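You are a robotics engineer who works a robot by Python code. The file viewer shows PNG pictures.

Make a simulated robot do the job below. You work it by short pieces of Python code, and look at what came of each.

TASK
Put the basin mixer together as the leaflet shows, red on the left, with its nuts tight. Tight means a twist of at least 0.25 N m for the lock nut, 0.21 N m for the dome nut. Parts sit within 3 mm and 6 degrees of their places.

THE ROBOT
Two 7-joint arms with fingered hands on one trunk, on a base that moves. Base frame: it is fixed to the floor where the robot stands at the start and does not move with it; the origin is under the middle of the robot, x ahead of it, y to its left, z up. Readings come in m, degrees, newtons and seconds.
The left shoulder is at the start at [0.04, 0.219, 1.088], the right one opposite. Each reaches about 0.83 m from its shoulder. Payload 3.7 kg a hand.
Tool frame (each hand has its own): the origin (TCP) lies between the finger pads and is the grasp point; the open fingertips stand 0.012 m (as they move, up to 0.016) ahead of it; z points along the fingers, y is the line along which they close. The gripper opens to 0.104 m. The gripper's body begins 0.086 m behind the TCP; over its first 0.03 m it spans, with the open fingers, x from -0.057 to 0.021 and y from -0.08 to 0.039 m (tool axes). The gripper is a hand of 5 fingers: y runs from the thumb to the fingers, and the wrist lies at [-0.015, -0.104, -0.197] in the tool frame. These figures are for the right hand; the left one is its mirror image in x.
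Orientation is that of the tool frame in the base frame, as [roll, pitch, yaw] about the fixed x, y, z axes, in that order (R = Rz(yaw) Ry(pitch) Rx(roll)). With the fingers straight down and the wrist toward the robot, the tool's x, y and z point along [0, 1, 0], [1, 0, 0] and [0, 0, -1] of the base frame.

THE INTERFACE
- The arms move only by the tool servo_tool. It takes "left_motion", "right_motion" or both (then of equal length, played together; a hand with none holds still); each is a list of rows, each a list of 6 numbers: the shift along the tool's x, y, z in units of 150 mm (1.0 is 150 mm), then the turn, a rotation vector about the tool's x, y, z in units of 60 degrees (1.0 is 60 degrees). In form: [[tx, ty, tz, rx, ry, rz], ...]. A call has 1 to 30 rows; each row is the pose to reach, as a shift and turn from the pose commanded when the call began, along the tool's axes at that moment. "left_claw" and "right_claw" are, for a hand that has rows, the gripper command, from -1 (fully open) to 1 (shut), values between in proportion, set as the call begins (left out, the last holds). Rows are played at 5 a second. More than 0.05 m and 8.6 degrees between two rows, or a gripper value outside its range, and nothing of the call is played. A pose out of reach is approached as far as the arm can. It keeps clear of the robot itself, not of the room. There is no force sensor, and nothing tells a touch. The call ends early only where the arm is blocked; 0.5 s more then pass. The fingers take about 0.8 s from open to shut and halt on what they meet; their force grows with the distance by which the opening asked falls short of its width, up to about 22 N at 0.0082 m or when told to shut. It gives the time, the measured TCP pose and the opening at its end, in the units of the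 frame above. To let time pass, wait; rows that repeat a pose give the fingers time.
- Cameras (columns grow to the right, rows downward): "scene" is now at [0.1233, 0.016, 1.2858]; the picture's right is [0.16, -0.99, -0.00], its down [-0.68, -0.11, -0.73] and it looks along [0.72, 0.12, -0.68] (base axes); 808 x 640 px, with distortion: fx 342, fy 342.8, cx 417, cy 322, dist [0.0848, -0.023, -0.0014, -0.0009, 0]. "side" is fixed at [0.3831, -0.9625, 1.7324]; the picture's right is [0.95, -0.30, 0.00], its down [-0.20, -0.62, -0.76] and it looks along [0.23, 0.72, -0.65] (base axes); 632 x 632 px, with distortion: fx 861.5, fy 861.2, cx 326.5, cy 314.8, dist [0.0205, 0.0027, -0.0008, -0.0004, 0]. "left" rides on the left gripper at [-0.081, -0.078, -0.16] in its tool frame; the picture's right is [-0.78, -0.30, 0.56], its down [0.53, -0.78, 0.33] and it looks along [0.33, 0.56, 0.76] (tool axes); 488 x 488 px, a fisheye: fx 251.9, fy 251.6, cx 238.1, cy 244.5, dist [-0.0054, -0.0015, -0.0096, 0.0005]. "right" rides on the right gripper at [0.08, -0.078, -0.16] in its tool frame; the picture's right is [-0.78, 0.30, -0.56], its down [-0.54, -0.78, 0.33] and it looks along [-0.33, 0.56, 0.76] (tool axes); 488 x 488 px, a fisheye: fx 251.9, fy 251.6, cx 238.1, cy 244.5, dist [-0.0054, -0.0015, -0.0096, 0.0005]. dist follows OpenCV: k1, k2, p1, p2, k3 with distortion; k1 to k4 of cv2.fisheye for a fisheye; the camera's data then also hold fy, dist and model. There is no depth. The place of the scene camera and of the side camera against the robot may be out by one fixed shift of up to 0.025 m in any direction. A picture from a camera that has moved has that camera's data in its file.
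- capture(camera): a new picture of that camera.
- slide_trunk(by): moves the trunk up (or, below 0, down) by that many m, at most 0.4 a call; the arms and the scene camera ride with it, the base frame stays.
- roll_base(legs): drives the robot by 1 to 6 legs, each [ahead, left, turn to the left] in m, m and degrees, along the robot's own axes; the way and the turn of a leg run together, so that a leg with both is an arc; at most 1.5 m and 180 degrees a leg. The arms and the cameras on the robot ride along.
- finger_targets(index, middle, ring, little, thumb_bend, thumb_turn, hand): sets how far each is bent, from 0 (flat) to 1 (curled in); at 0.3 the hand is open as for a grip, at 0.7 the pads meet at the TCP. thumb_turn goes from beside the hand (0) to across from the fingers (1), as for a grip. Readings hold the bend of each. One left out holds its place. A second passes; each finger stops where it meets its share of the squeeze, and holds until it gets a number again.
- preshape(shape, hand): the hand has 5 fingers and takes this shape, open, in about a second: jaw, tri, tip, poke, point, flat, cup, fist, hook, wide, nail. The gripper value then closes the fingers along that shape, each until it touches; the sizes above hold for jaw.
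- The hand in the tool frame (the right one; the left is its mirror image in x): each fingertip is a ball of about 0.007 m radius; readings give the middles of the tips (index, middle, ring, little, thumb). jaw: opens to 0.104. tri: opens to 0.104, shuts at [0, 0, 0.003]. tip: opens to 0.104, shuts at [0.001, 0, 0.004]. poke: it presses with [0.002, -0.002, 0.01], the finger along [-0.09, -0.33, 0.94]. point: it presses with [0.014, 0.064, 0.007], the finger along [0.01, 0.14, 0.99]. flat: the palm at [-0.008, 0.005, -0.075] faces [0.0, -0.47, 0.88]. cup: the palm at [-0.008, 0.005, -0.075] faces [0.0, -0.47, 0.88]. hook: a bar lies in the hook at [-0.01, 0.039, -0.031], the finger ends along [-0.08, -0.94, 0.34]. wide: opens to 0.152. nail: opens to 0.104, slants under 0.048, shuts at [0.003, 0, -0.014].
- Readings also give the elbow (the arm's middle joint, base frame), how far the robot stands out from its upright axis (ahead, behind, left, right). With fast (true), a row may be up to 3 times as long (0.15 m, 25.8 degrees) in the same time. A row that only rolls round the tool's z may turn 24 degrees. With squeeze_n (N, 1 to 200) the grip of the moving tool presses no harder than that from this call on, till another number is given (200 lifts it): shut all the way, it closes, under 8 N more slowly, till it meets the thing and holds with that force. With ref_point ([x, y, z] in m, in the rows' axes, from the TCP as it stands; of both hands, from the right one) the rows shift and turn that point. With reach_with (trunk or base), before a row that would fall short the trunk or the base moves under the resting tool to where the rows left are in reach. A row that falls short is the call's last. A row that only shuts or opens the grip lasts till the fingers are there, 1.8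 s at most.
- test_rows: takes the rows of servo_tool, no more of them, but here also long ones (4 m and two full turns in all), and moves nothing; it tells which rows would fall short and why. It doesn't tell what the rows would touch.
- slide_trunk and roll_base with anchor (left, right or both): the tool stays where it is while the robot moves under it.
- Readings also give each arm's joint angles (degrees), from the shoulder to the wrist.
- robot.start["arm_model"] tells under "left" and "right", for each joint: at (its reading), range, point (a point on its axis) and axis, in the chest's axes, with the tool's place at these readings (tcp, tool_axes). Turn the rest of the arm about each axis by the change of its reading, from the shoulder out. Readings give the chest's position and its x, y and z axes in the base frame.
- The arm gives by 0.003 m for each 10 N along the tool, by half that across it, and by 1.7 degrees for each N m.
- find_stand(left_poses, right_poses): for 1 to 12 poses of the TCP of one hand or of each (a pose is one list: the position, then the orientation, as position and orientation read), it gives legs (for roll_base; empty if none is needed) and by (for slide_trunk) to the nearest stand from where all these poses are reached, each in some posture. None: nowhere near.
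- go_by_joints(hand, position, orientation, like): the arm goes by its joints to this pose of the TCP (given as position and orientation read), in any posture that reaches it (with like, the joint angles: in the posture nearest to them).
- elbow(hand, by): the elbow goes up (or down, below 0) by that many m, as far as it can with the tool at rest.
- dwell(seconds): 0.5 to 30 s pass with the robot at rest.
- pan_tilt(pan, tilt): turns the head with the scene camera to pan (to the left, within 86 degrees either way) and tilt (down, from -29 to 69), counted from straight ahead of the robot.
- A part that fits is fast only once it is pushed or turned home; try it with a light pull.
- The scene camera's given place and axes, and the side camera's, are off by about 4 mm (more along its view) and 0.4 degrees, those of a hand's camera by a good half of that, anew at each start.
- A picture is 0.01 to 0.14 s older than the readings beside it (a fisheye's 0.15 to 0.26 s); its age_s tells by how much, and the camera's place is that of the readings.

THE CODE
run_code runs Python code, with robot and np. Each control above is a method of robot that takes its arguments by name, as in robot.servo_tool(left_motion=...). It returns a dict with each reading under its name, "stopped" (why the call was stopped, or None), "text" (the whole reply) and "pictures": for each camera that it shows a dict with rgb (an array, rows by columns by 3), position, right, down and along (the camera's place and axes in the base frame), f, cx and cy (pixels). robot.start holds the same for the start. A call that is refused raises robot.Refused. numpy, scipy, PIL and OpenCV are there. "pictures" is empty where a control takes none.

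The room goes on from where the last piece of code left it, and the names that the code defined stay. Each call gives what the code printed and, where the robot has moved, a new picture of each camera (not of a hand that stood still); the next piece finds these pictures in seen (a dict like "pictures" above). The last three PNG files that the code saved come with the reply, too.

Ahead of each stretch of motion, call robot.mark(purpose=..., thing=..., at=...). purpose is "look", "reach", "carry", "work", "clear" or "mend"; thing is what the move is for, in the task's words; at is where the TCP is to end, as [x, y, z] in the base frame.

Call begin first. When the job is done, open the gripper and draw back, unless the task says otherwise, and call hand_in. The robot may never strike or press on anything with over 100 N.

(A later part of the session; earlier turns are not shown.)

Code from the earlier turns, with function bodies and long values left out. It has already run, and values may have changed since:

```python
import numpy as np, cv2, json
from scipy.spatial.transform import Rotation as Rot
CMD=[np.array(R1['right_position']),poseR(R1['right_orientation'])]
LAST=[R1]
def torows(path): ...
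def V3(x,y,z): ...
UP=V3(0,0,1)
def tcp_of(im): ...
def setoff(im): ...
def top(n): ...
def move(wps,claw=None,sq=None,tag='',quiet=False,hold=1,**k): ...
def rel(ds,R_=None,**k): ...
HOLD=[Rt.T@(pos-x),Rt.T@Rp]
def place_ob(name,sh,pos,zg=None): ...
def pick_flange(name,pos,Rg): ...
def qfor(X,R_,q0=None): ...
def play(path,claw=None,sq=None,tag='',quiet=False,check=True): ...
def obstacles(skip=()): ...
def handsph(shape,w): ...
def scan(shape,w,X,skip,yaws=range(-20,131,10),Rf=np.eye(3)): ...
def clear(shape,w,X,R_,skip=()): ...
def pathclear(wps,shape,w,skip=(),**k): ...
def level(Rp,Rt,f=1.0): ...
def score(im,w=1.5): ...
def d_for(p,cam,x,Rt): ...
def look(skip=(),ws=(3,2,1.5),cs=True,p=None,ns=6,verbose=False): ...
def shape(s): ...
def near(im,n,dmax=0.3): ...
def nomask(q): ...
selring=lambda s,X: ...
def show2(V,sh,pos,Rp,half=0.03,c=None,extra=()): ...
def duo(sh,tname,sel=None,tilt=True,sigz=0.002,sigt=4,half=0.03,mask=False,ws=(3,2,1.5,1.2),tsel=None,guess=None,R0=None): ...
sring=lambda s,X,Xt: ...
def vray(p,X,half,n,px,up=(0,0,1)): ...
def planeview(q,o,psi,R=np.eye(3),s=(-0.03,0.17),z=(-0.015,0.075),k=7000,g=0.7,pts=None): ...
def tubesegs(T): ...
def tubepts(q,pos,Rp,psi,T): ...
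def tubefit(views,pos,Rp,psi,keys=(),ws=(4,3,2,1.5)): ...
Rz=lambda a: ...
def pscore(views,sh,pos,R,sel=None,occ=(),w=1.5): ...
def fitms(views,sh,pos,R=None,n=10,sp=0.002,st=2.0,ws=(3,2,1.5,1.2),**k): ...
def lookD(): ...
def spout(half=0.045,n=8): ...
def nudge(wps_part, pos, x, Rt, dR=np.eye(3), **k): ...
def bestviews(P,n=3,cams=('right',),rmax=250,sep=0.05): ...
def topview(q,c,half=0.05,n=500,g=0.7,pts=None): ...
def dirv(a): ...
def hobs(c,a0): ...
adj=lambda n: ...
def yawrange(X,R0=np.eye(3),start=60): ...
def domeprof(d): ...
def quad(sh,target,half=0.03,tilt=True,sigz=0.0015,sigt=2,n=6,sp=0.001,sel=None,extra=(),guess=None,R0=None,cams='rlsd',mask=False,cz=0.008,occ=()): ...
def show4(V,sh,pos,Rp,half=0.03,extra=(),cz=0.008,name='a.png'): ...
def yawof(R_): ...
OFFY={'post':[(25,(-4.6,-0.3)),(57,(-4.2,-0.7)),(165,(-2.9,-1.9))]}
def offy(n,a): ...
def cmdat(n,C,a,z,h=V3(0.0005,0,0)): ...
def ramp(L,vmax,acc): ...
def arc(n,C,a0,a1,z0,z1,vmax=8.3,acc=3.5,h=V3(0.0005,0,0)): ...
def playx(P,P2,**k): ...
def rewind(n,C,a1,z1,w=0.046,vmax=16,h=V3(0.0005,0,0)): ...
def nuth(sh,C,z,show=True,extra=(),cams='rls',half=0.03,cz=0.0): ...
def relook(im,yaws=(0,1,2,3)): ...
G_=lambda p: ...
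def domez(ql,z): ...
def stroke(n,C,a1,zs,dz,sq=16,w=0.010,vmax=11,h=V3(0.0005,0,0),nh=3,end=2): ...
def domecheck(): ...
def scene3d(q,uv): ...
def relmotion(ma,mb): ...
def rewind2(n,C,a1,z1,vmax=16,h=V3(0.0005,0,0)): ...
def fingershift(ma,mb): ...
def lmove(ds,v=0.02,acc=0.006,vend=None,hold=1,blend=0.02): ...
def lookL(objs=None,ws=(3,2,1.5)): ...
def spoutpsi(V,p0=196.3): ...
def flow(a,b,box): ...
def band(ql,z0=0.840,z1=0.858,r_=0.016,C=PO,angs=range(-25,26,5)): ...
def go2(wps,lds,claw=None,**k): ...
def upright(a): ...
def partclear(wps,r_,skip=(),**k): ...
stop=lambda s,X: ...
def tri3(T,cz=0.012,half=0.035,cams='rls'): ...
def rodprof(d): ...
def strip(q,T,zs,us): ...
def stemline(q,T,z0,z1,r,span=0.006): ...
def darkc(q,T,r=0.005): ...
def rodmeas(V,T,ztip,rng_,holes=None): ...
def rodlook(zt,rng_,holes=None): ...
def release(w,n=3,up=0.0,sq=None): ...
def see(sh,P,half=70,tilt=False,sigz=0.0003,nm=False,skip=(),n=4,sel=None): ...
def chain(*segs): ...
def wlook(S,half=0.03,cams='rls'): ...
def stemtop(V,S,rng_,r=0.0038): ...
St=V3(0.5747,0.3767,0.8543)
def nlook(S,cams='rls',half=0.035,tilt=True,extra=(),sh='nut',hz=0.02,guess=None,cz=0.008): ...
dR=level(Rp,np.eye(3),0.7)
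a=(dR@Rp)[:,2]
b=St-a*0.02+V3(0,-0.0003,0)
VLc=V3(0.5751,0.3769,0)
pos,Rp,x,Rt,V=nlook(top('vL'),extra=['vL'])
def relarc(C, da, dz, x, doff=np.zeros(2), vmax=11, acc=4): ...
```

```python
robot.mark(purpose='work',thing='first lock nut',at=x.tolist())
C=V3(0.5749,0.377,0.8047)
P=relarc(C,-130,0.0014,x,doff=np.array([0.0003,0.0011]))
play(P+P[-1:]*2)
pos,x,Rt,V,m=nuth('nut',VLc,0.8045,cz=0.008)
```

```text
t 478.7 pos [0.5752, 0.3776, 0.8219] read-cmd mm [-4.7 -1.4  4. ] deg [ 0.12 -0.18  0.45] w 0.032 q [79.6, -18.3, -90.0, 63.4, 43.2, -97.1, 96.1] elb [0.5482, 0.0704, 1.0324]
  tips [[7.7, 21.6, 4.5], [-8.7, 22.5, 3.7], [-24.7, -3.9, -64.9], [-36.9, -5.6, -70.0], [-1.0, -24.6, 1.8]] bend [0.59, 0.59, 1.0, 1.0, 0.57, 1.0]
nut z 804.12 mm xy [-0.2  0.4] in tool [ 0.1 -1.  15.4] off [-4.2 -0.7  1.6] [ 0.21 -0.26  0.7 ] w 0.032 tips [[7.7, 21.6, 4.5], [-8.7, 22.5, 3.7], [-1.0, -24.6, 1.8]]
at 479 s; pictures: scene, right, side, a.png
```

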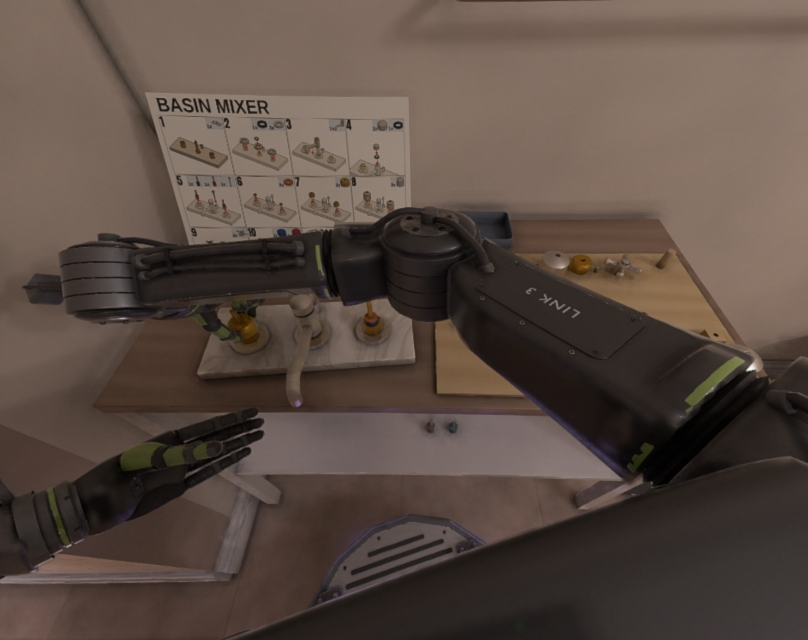

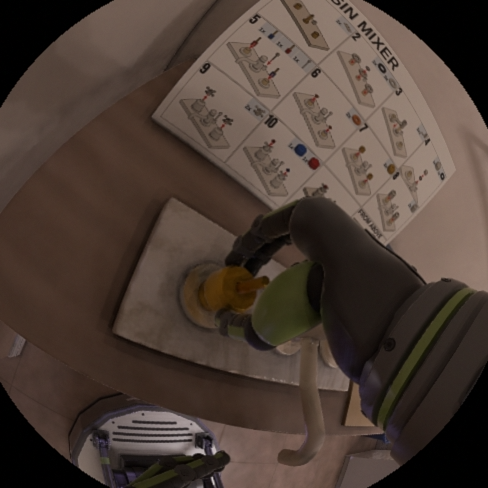

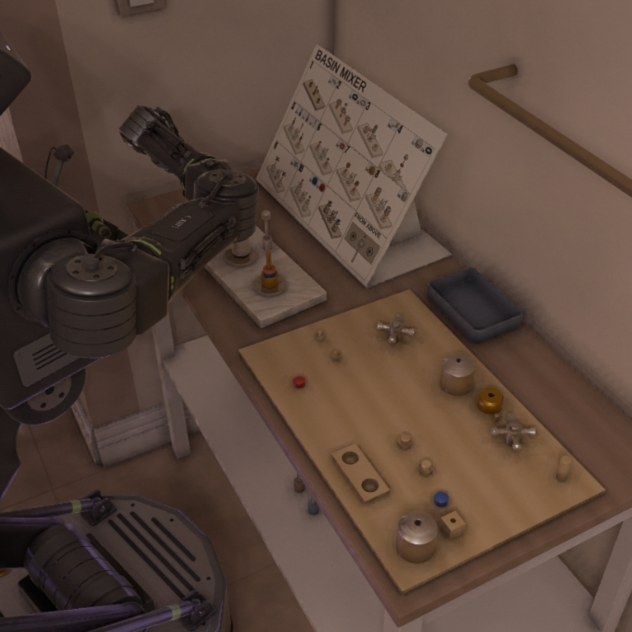

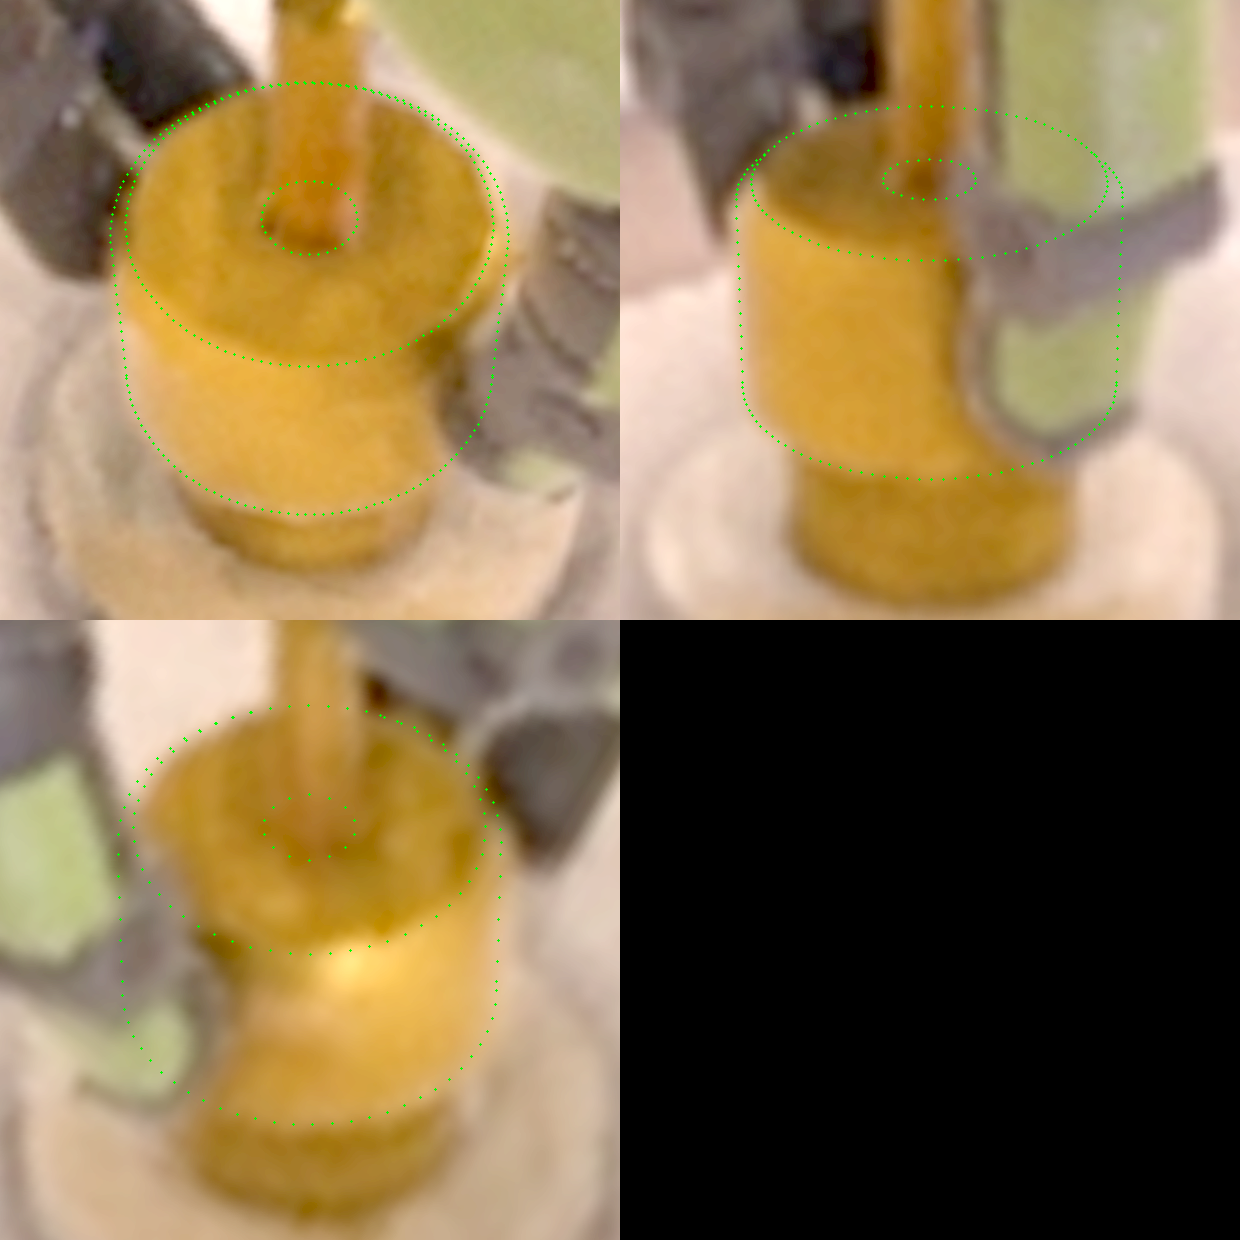

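```python
OFFY['vL']=[(0,(-4.3,-0.8)),(10,(-4.3,-0.8)),(50,(-4.8,-0.8)),(100,(-4.7,-1.0)),(140,(-5.1,-2.0)),(150,(-5.1,-2.0))]
C=V3(0.5750,0.3771,0); zn=pos[2]; HN=V3(0.0,0.0003,0); MS=[m]
def cyc(n,C,zn,a0,a1,zo=0.002,sq=16,show=False,dz=0.0):
    zs=zn+0.016-zo
    rewind(n,C,a0,zs,w=0.049,h=HN)
    stroke(n,C,a1,zs,dz,sq=sq,w=0.018,h=HN)
    pos,x,Rt,V,m=nuth('nut',C,zn-0.0005,cz=0.008,show=show); fingershift(MS[-1],m); MS.append(m); return pos,x,Rt,V,m
for i in range(2):
    pos,x,Rt,V,m=cyc('vL',C,zn,143,8,show=i==1); zn=pos[2]
print(LAST[0]['right_joint angles'],LAST[0]['time_s'])
```

```text
nut z 803.57 mm xy [-0.1  0. ] in tool [ 0.7 -0.  15. ] off [-4.1 -1.6  0.4] [ 0.42 -0.27  0.44] w 0.0301 tips [[9.2, 21.7, 3.7], [-8.8, 21.4, 3.3], [-1.3, -23.4, 3.8]]
[('index', [0.31, -1.85], 0.98), ('middle', [0.07, 1.59], 0.97), ('thumb', [0.39, -2.77], 0.95), ('palm', [0.42, 0.57], 0.99)]
nut z 803.14 mm xy [-0.2  0. ] in tool [ 0.2 -0.7 15.4] off [-3.6 -0.9  0.9] [ 0.44 -0.39  0.32] w 0.0283 tips [[9.1, 20.5, 3.2], [-8.9, 20.9, 3.4], [-0.1, -25.0, 2.7]]
[('index', [-1.27, 1.6], 0.98), ('middle', [-0.81, -0.45], 0.96), ('thumb', [-0.78, 0.39], 0.97), ('palm', [-0.01, -0.19], 0.99)]
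[80.5, -16.0, -91.9, 67.4, 44.9, -95.4, 102.5] 495.8
at 496 s; pictures: scene, right, side, a.png
```

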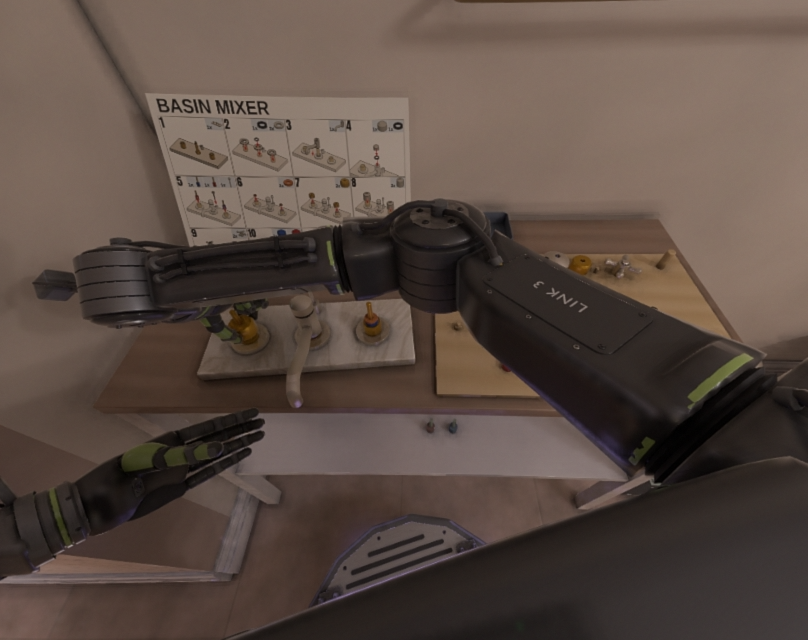

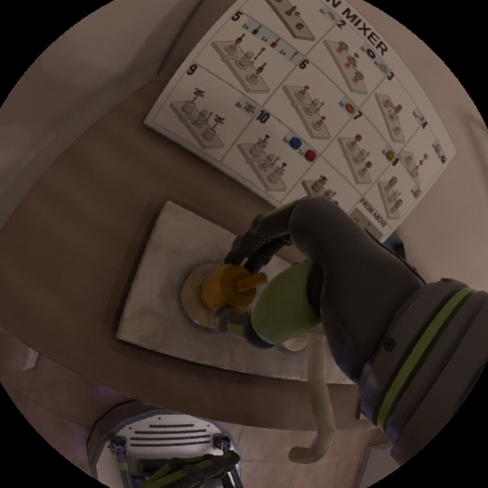

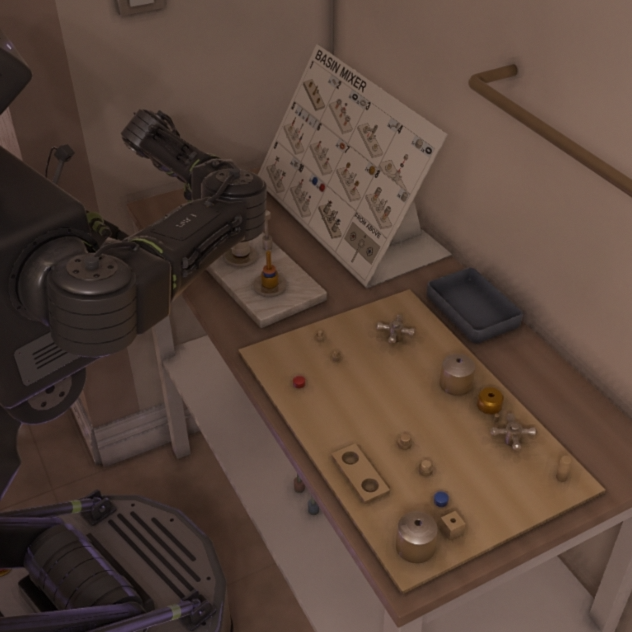

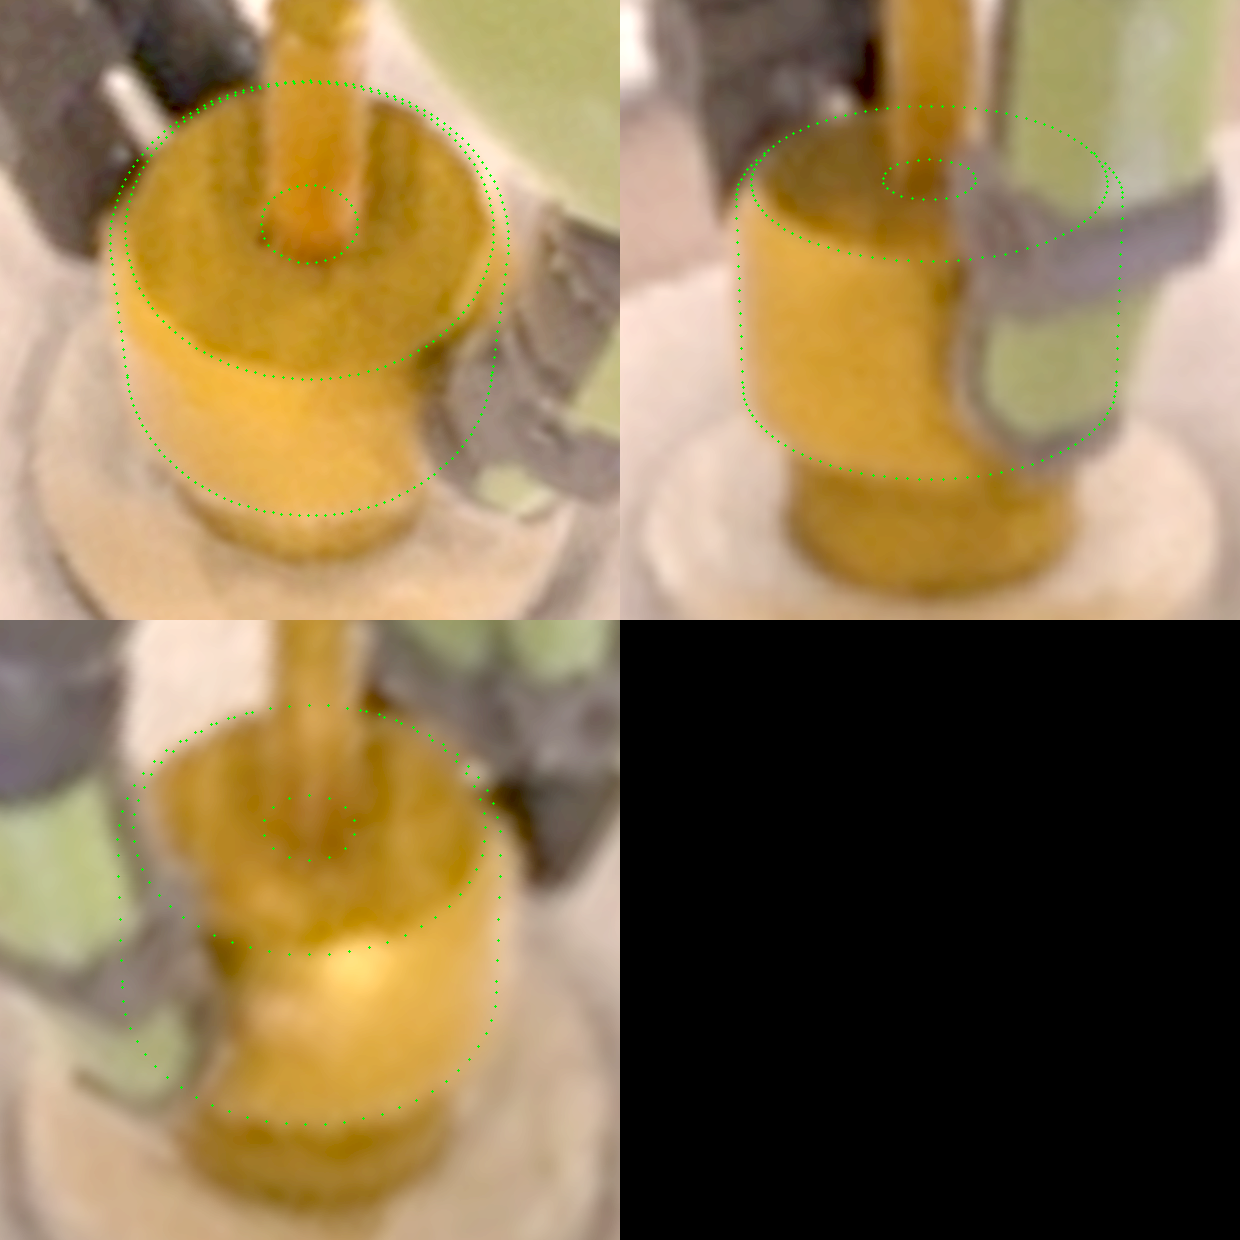

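```python
import io,contextlib
def thumbd(ma,mb):
    a,b=[cv2.cvtColor(k['p']['rgb'],cv2.COLOR_RGB2GRAY).astype(np.float32) for k in(ma,mb)]
    u0,v0,u1,v1=217,311,240,330; c=cv2.matchTemplate(b[v0-8:v1+8,u0-8:u1+8],a[v0:v1,u0:u1],cv2.TM_CCOEFF_NORMED); j,i=np.unravel_index(c.argmax(),c.shape); return np.array([i-8,j-8])
ZS=[0.80412,0.80357,0.80314]
for i in range(4):
    pos,x,Rt,V,m=cyc('vL',C,zn,143,8,show=True,sq=200); dzz=zn-pos[2]; zn=pos[2]; ZS.append(zn)
    if dzz<0.00025 or np.abs(thumbd(MS[-2],MS[-1])[0])>=3: break
print(np.round(ZS,5),LAST[0]['time_s'])
```

```text
nut z 802.36 mm xy [-0.2  0. ] in tool [ 0.5 -0.4 14.8] off [-3.7 -1.3 -0. ] [ 0.25 -0.32  0.42] w 0.028 tips [[9.4, 22.4, 4.0], [-9.1, 21.5, 4.0], [-1.2, -24.4, 2.9]]
[('index', [1.26, -0.9], 0.99), ('middle', [0.48, 0.55], 0.98), ('thumb', [1.47, -0.65], 0.97), ('palm', [0.41, 0.54], 0.99)]
nut z 802.10 mm xy [-0.4 -0.1] in tool [-0.5  0.  15.3] off [-4.5 -0.4  1. ] [ 0.27 -0.14  0.23] w 0.0286 tips [[8.4, 22.9, 4.0], [-10.6, 20.7, 3.3], [-0.6, -22.6, 2.1]]
[('index', [-0.12, 0.44], 0.99), ('middle', [0.33, 0.09], 0.98), ('thumb', [-0.83, -0.55], 0.95), ('palm', [-0.27, -0.21], 0.99)]
nut z 801.34 mm xy [-0.1  0. ] in tool [ 0.6  0.1 15. ] off [-4.1 -1.4  0.2] [ 0.08 -0.34  0.45] w 0.0274 tips [[8.1, 21.9, 4.5], [-10.1, 21.8, 4.4], [0.2, -23.7, 2.6]]
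[('index', [0.27, 0.13], 0.98), ('middle', [-0.84, -0.63], 0.97), ('thumb', [0.02, 0.02], 0.98), ('palm', [0.08, -0.04], 0.99)]
nut z 800.73 mm xy [-0.1  0. ] in tool [-0.1 -0.  15.1] off [-4.1 -0.6  0.5] [ 0.09 -0.22  0.56] w 0.0269 tips [[8.6, 22.5, 3.9], [-9.3, 21.5, 4.5], [-0.3, -23.4, 3.1]]
[('index', [-0.54, -0.03], 0.99), ('middle', [0.02, 0.49], 0.98), ('thumb', [-0.1, 0.11], 0.98), ('palm', [0.61, 0.53], 0.99)]
[0.8041 0.8036 0.8031 0.8024 0.8021 0.8013 0.8007] 531.6
at 532 s; pictures: scene, side, a.png
```

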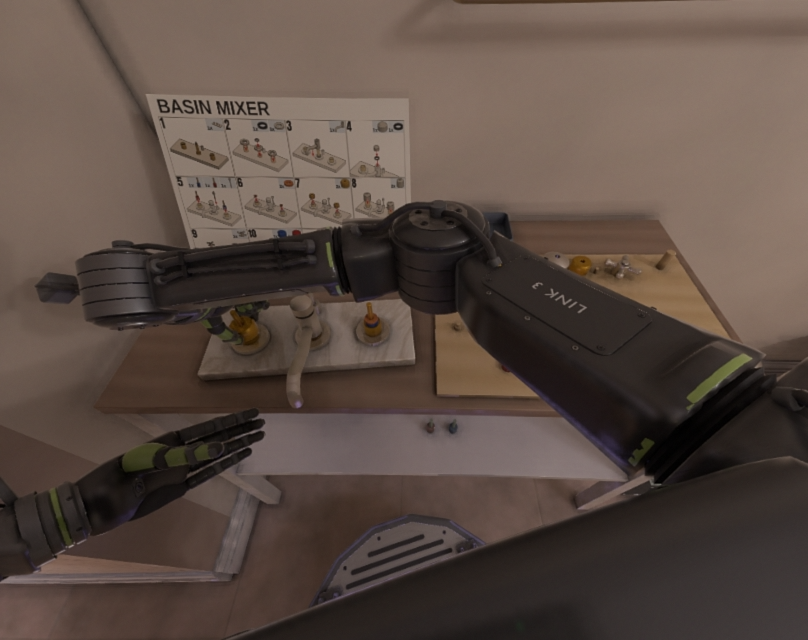

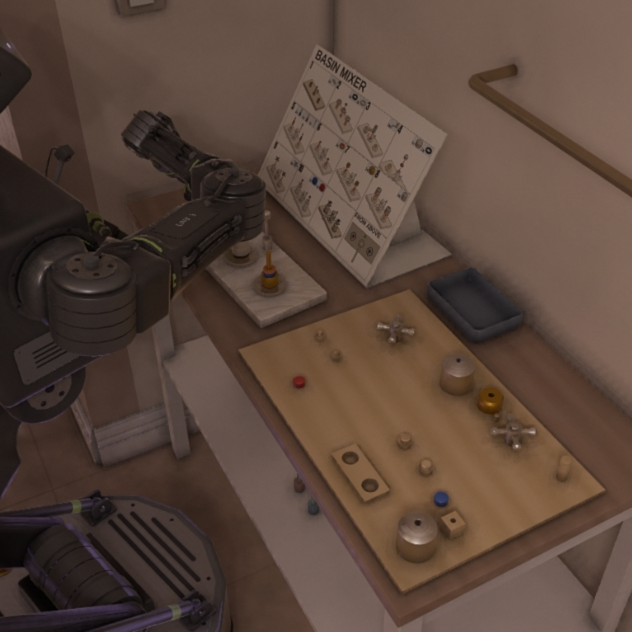

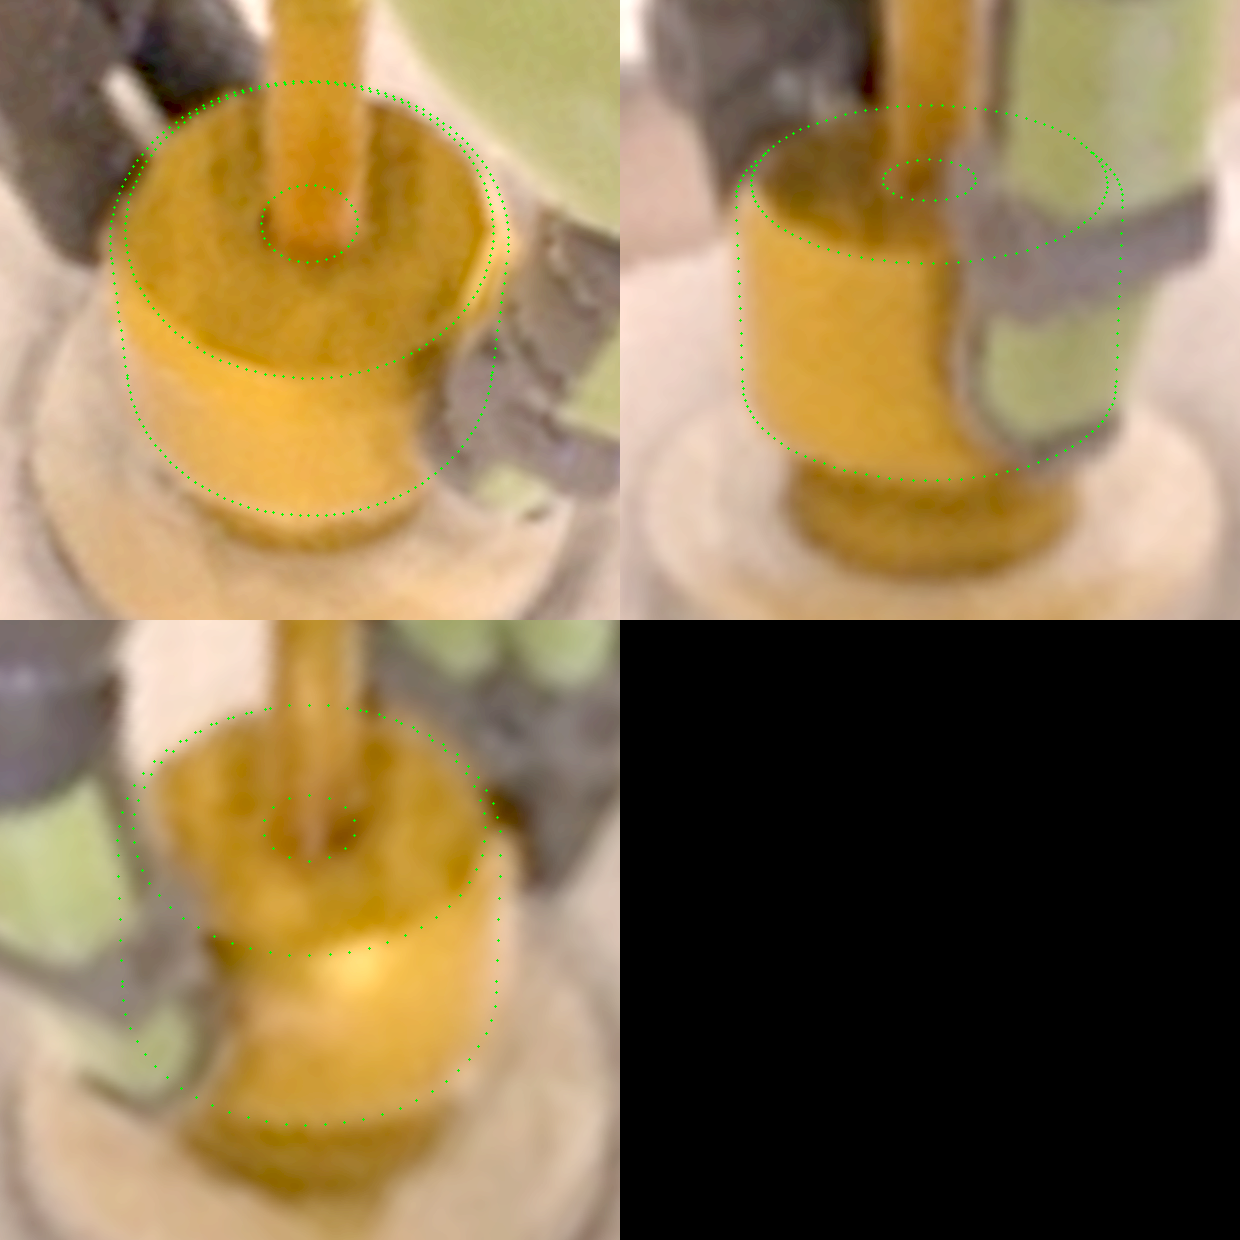

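```python
def offyaw(m):
    x,Rt=tcp_of(m); return Rot.from_matrix(Rt@m['cmd'][1].T).as_rotvec(degrees=True)[2]
for i in range(3):
    pos,x,Rt,V,m=cyc('vL',C,zn,143,8,show=True,sq=200); dzz=zn-pos[2]; zn=pos[2]; ZS.append(zn)
    if dzz<0.00022 or np.abs(thumbd(MS[-2],MS[-1])[0])>=3 or offyaw(m)>0.85: break
print(np.round(ZS,5),LAST[0]['time_s'])
```

```text
nut z 800.55 mm xy [-0.3 -0.1] in tool [ 0.7 -0.8 14.3] off [-3.3 -1.5  0.1] [ 0.43 -0.09  0.92] w 0.0262 tips [[9.0, 20.5, 3.8], [-9.1, 20.8, 4.2], [-3.5, -23.6, 2.8]]
[('index', [-0.47, 0.08], 0.99), ('middle', [0.14, 0.28], 0.99), ('thumb', [2.62, 1.71], 0.95), ('palm', [1.0, 0.85], 0.99)]
[0.8041 0.8036 0.8031 0.8024 0.8021 0.8013 0.8007 0.8005] 541.2
at 541 s; pictures: scene, side, a.png
```

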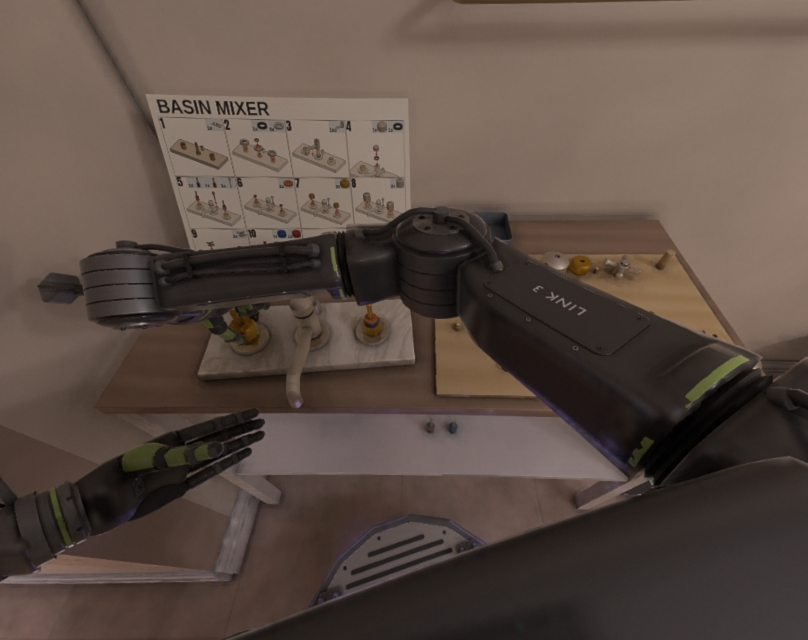

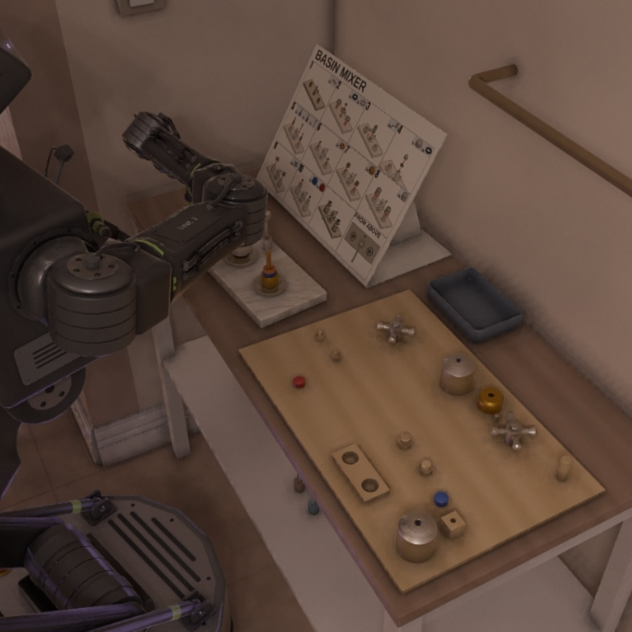

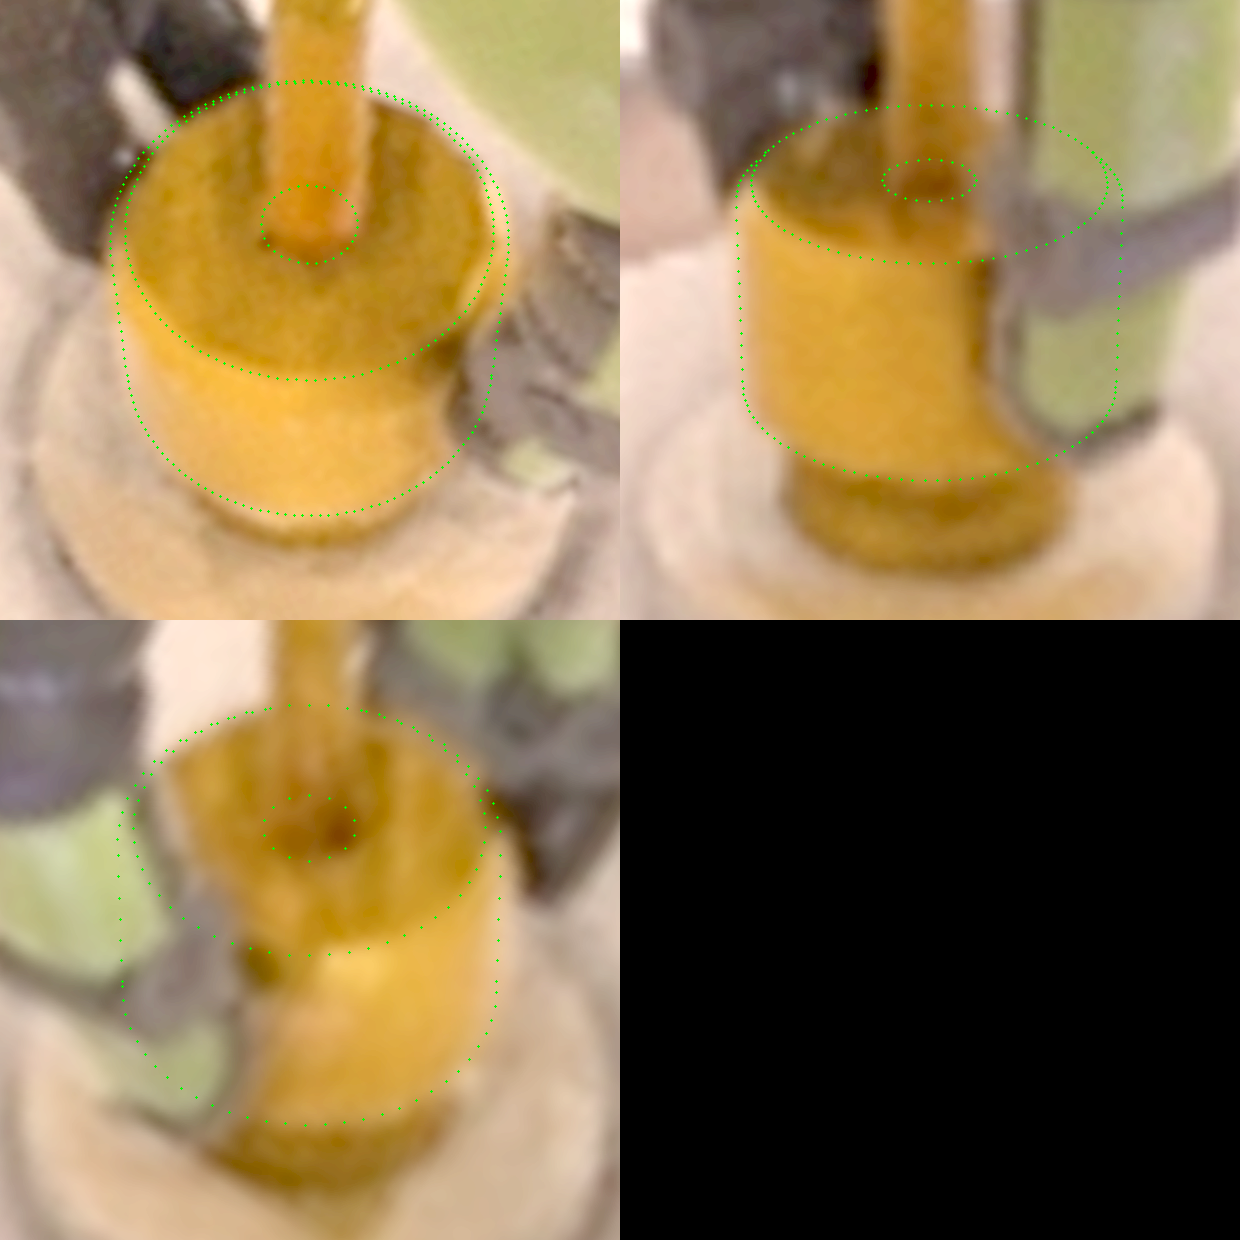

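```python
ma=MS[-1]
release(0.049,n=2)
mb=look(); setoff(mb)
v=relmotion(ma,mb); print('twist about',-np.degrees(v[5])/1.7,'N m')
pos,x,Rt,V,m=nuth('nut',C,zn,cz=0.008)
```

```text
vision tcp [0.5751 0.3775 0.8157] off mm [-3.9 -0.3  0.9] deg [0.27 0.01 0.33]
n 194 shift mm [-0.61  1.32  0.83] turn deg [-0.034 -0.006 -0.526] sd [0.009 0.026 0.015] mad 0.03
twist about 0.30962808166743694 N m
nut z 800.13 mm xy [-0.4  0.1] in tool [-0.5 -0.4 15.7] off [-4.  -0.2  1.1] [0.29 0.03 0.41] w 0.0483 tips [[9.6, 31.0, 3.6], [-10.4, 31.5, 3.8], [-0.3, -33.0, 3.1]]
at 543 s; pictures: scene, right, side, a.png
```

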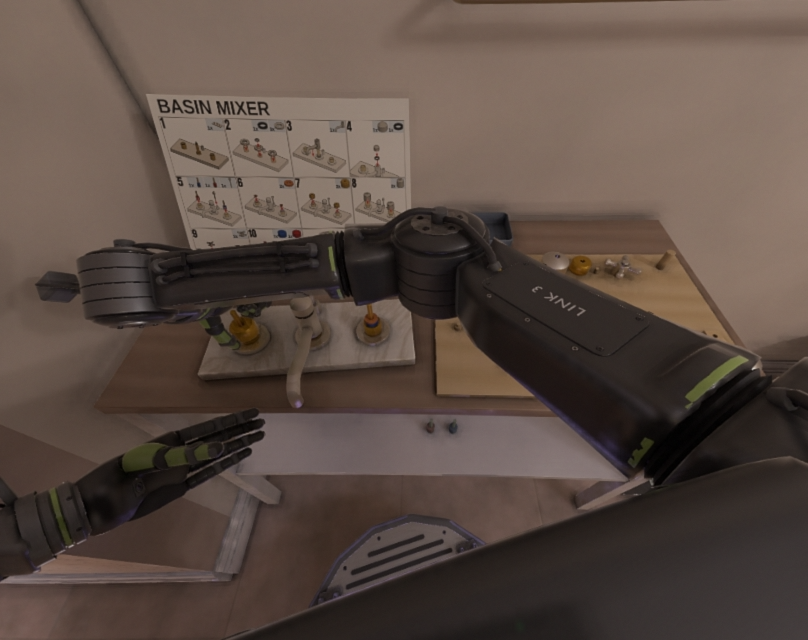

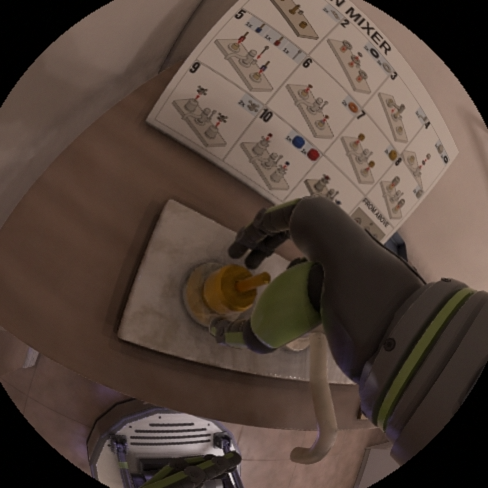

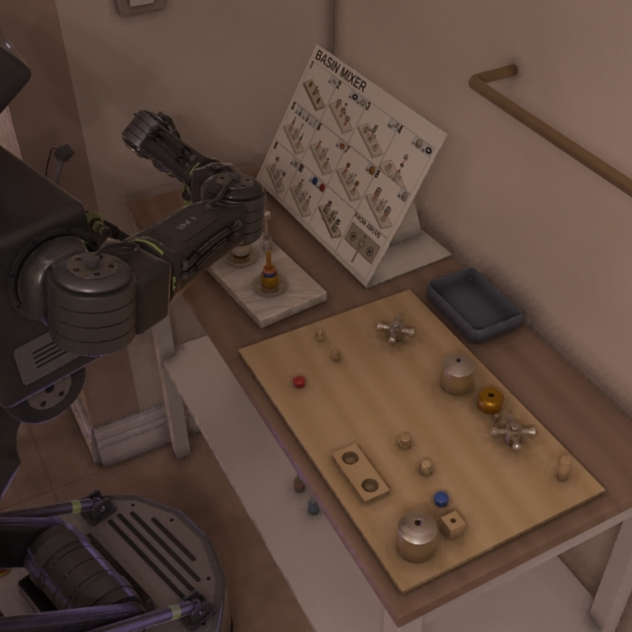

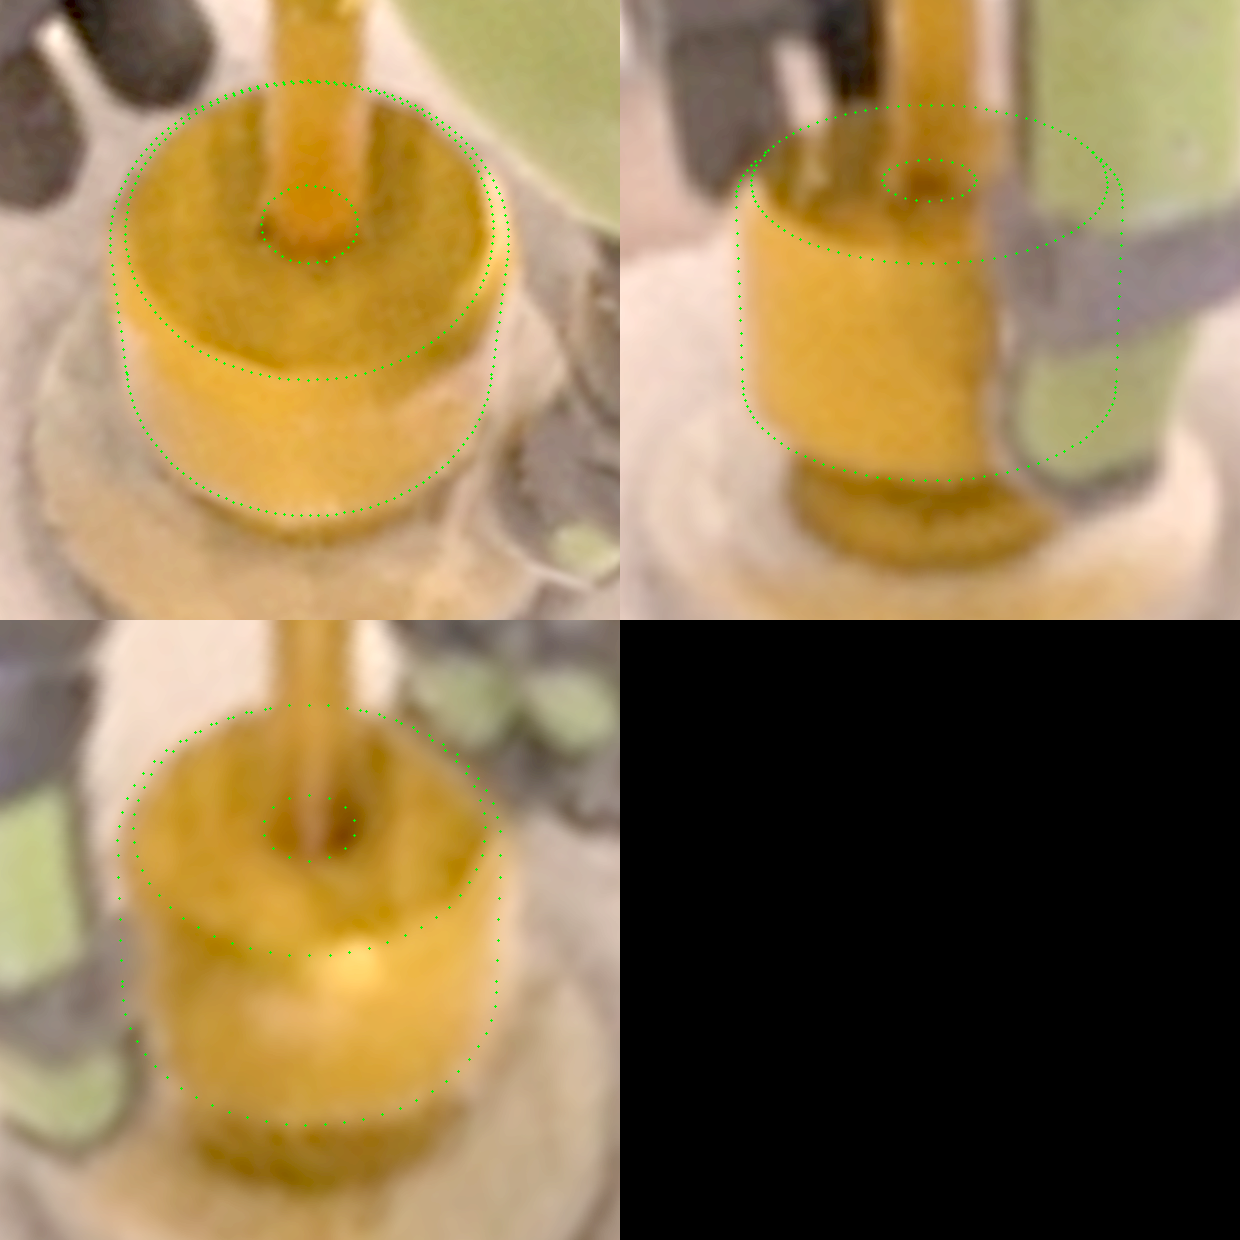

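```python
zn=0.8001; zs=zn+0.0155-0.001
rewind2('vL',C,105,zs,h=HN)
stroke('vL',C,45,zs,0.0,sq=200,w=0.016,vmax=8,h=HN,end=3)
ma=look(); setoff(ma); print(LAST[0]['right_fingertips'],LAST[0]['right_grip_width'])
release(0.049,n=2)
mb=look(); setoff(mb)
v=relmotion(ma,mb); print('twist about',-np.degrees(v[5])/1.7,'N m')
pos,x,Rt,V,m=nuth('nut',C,zn,cz=0.008)
```

```text
vision tcp [0.5737 0.3783 0.815 ] off mm [-5.8  0.7  0.4] deg [0.06 0.09 1.54]
[[0.0104, 0.02, 0.0039], [-0.0086, 0.0226, 0.0039], [-0.0254, -0.0047, -0.0645], [-0.0367, -0.0064, -0.0708], [-0.0012, -0.0239, 0.0035]] 0.0254
vision tcp [0.5757 0.3771 0.8151] off mm [-3.9 -0.6  0.5] deg [-0.24  0.03  0.5 ]
n 151 shift mm [ 2.55 -1.24 -0.32] turn deg [-0.28  -0.18  -1.108] sd [0.011 0.018 0.016] mad 0.05
twist about 0.6516713232571852 N m
nut z 800.25 mm xy [-0.5  0. ] in tool [ 0.8 -0.8 14.8] off [-3.9 -0.6  0.5] [-0.24  0.03  0.49] w 0.0496 tips [[8.9, 32.1, 4.2], [-9.8, 31.9, 4.1], [0.4, -32.4, 3.7]]
at 550 s; pictures: scene, right, side, a.png
```

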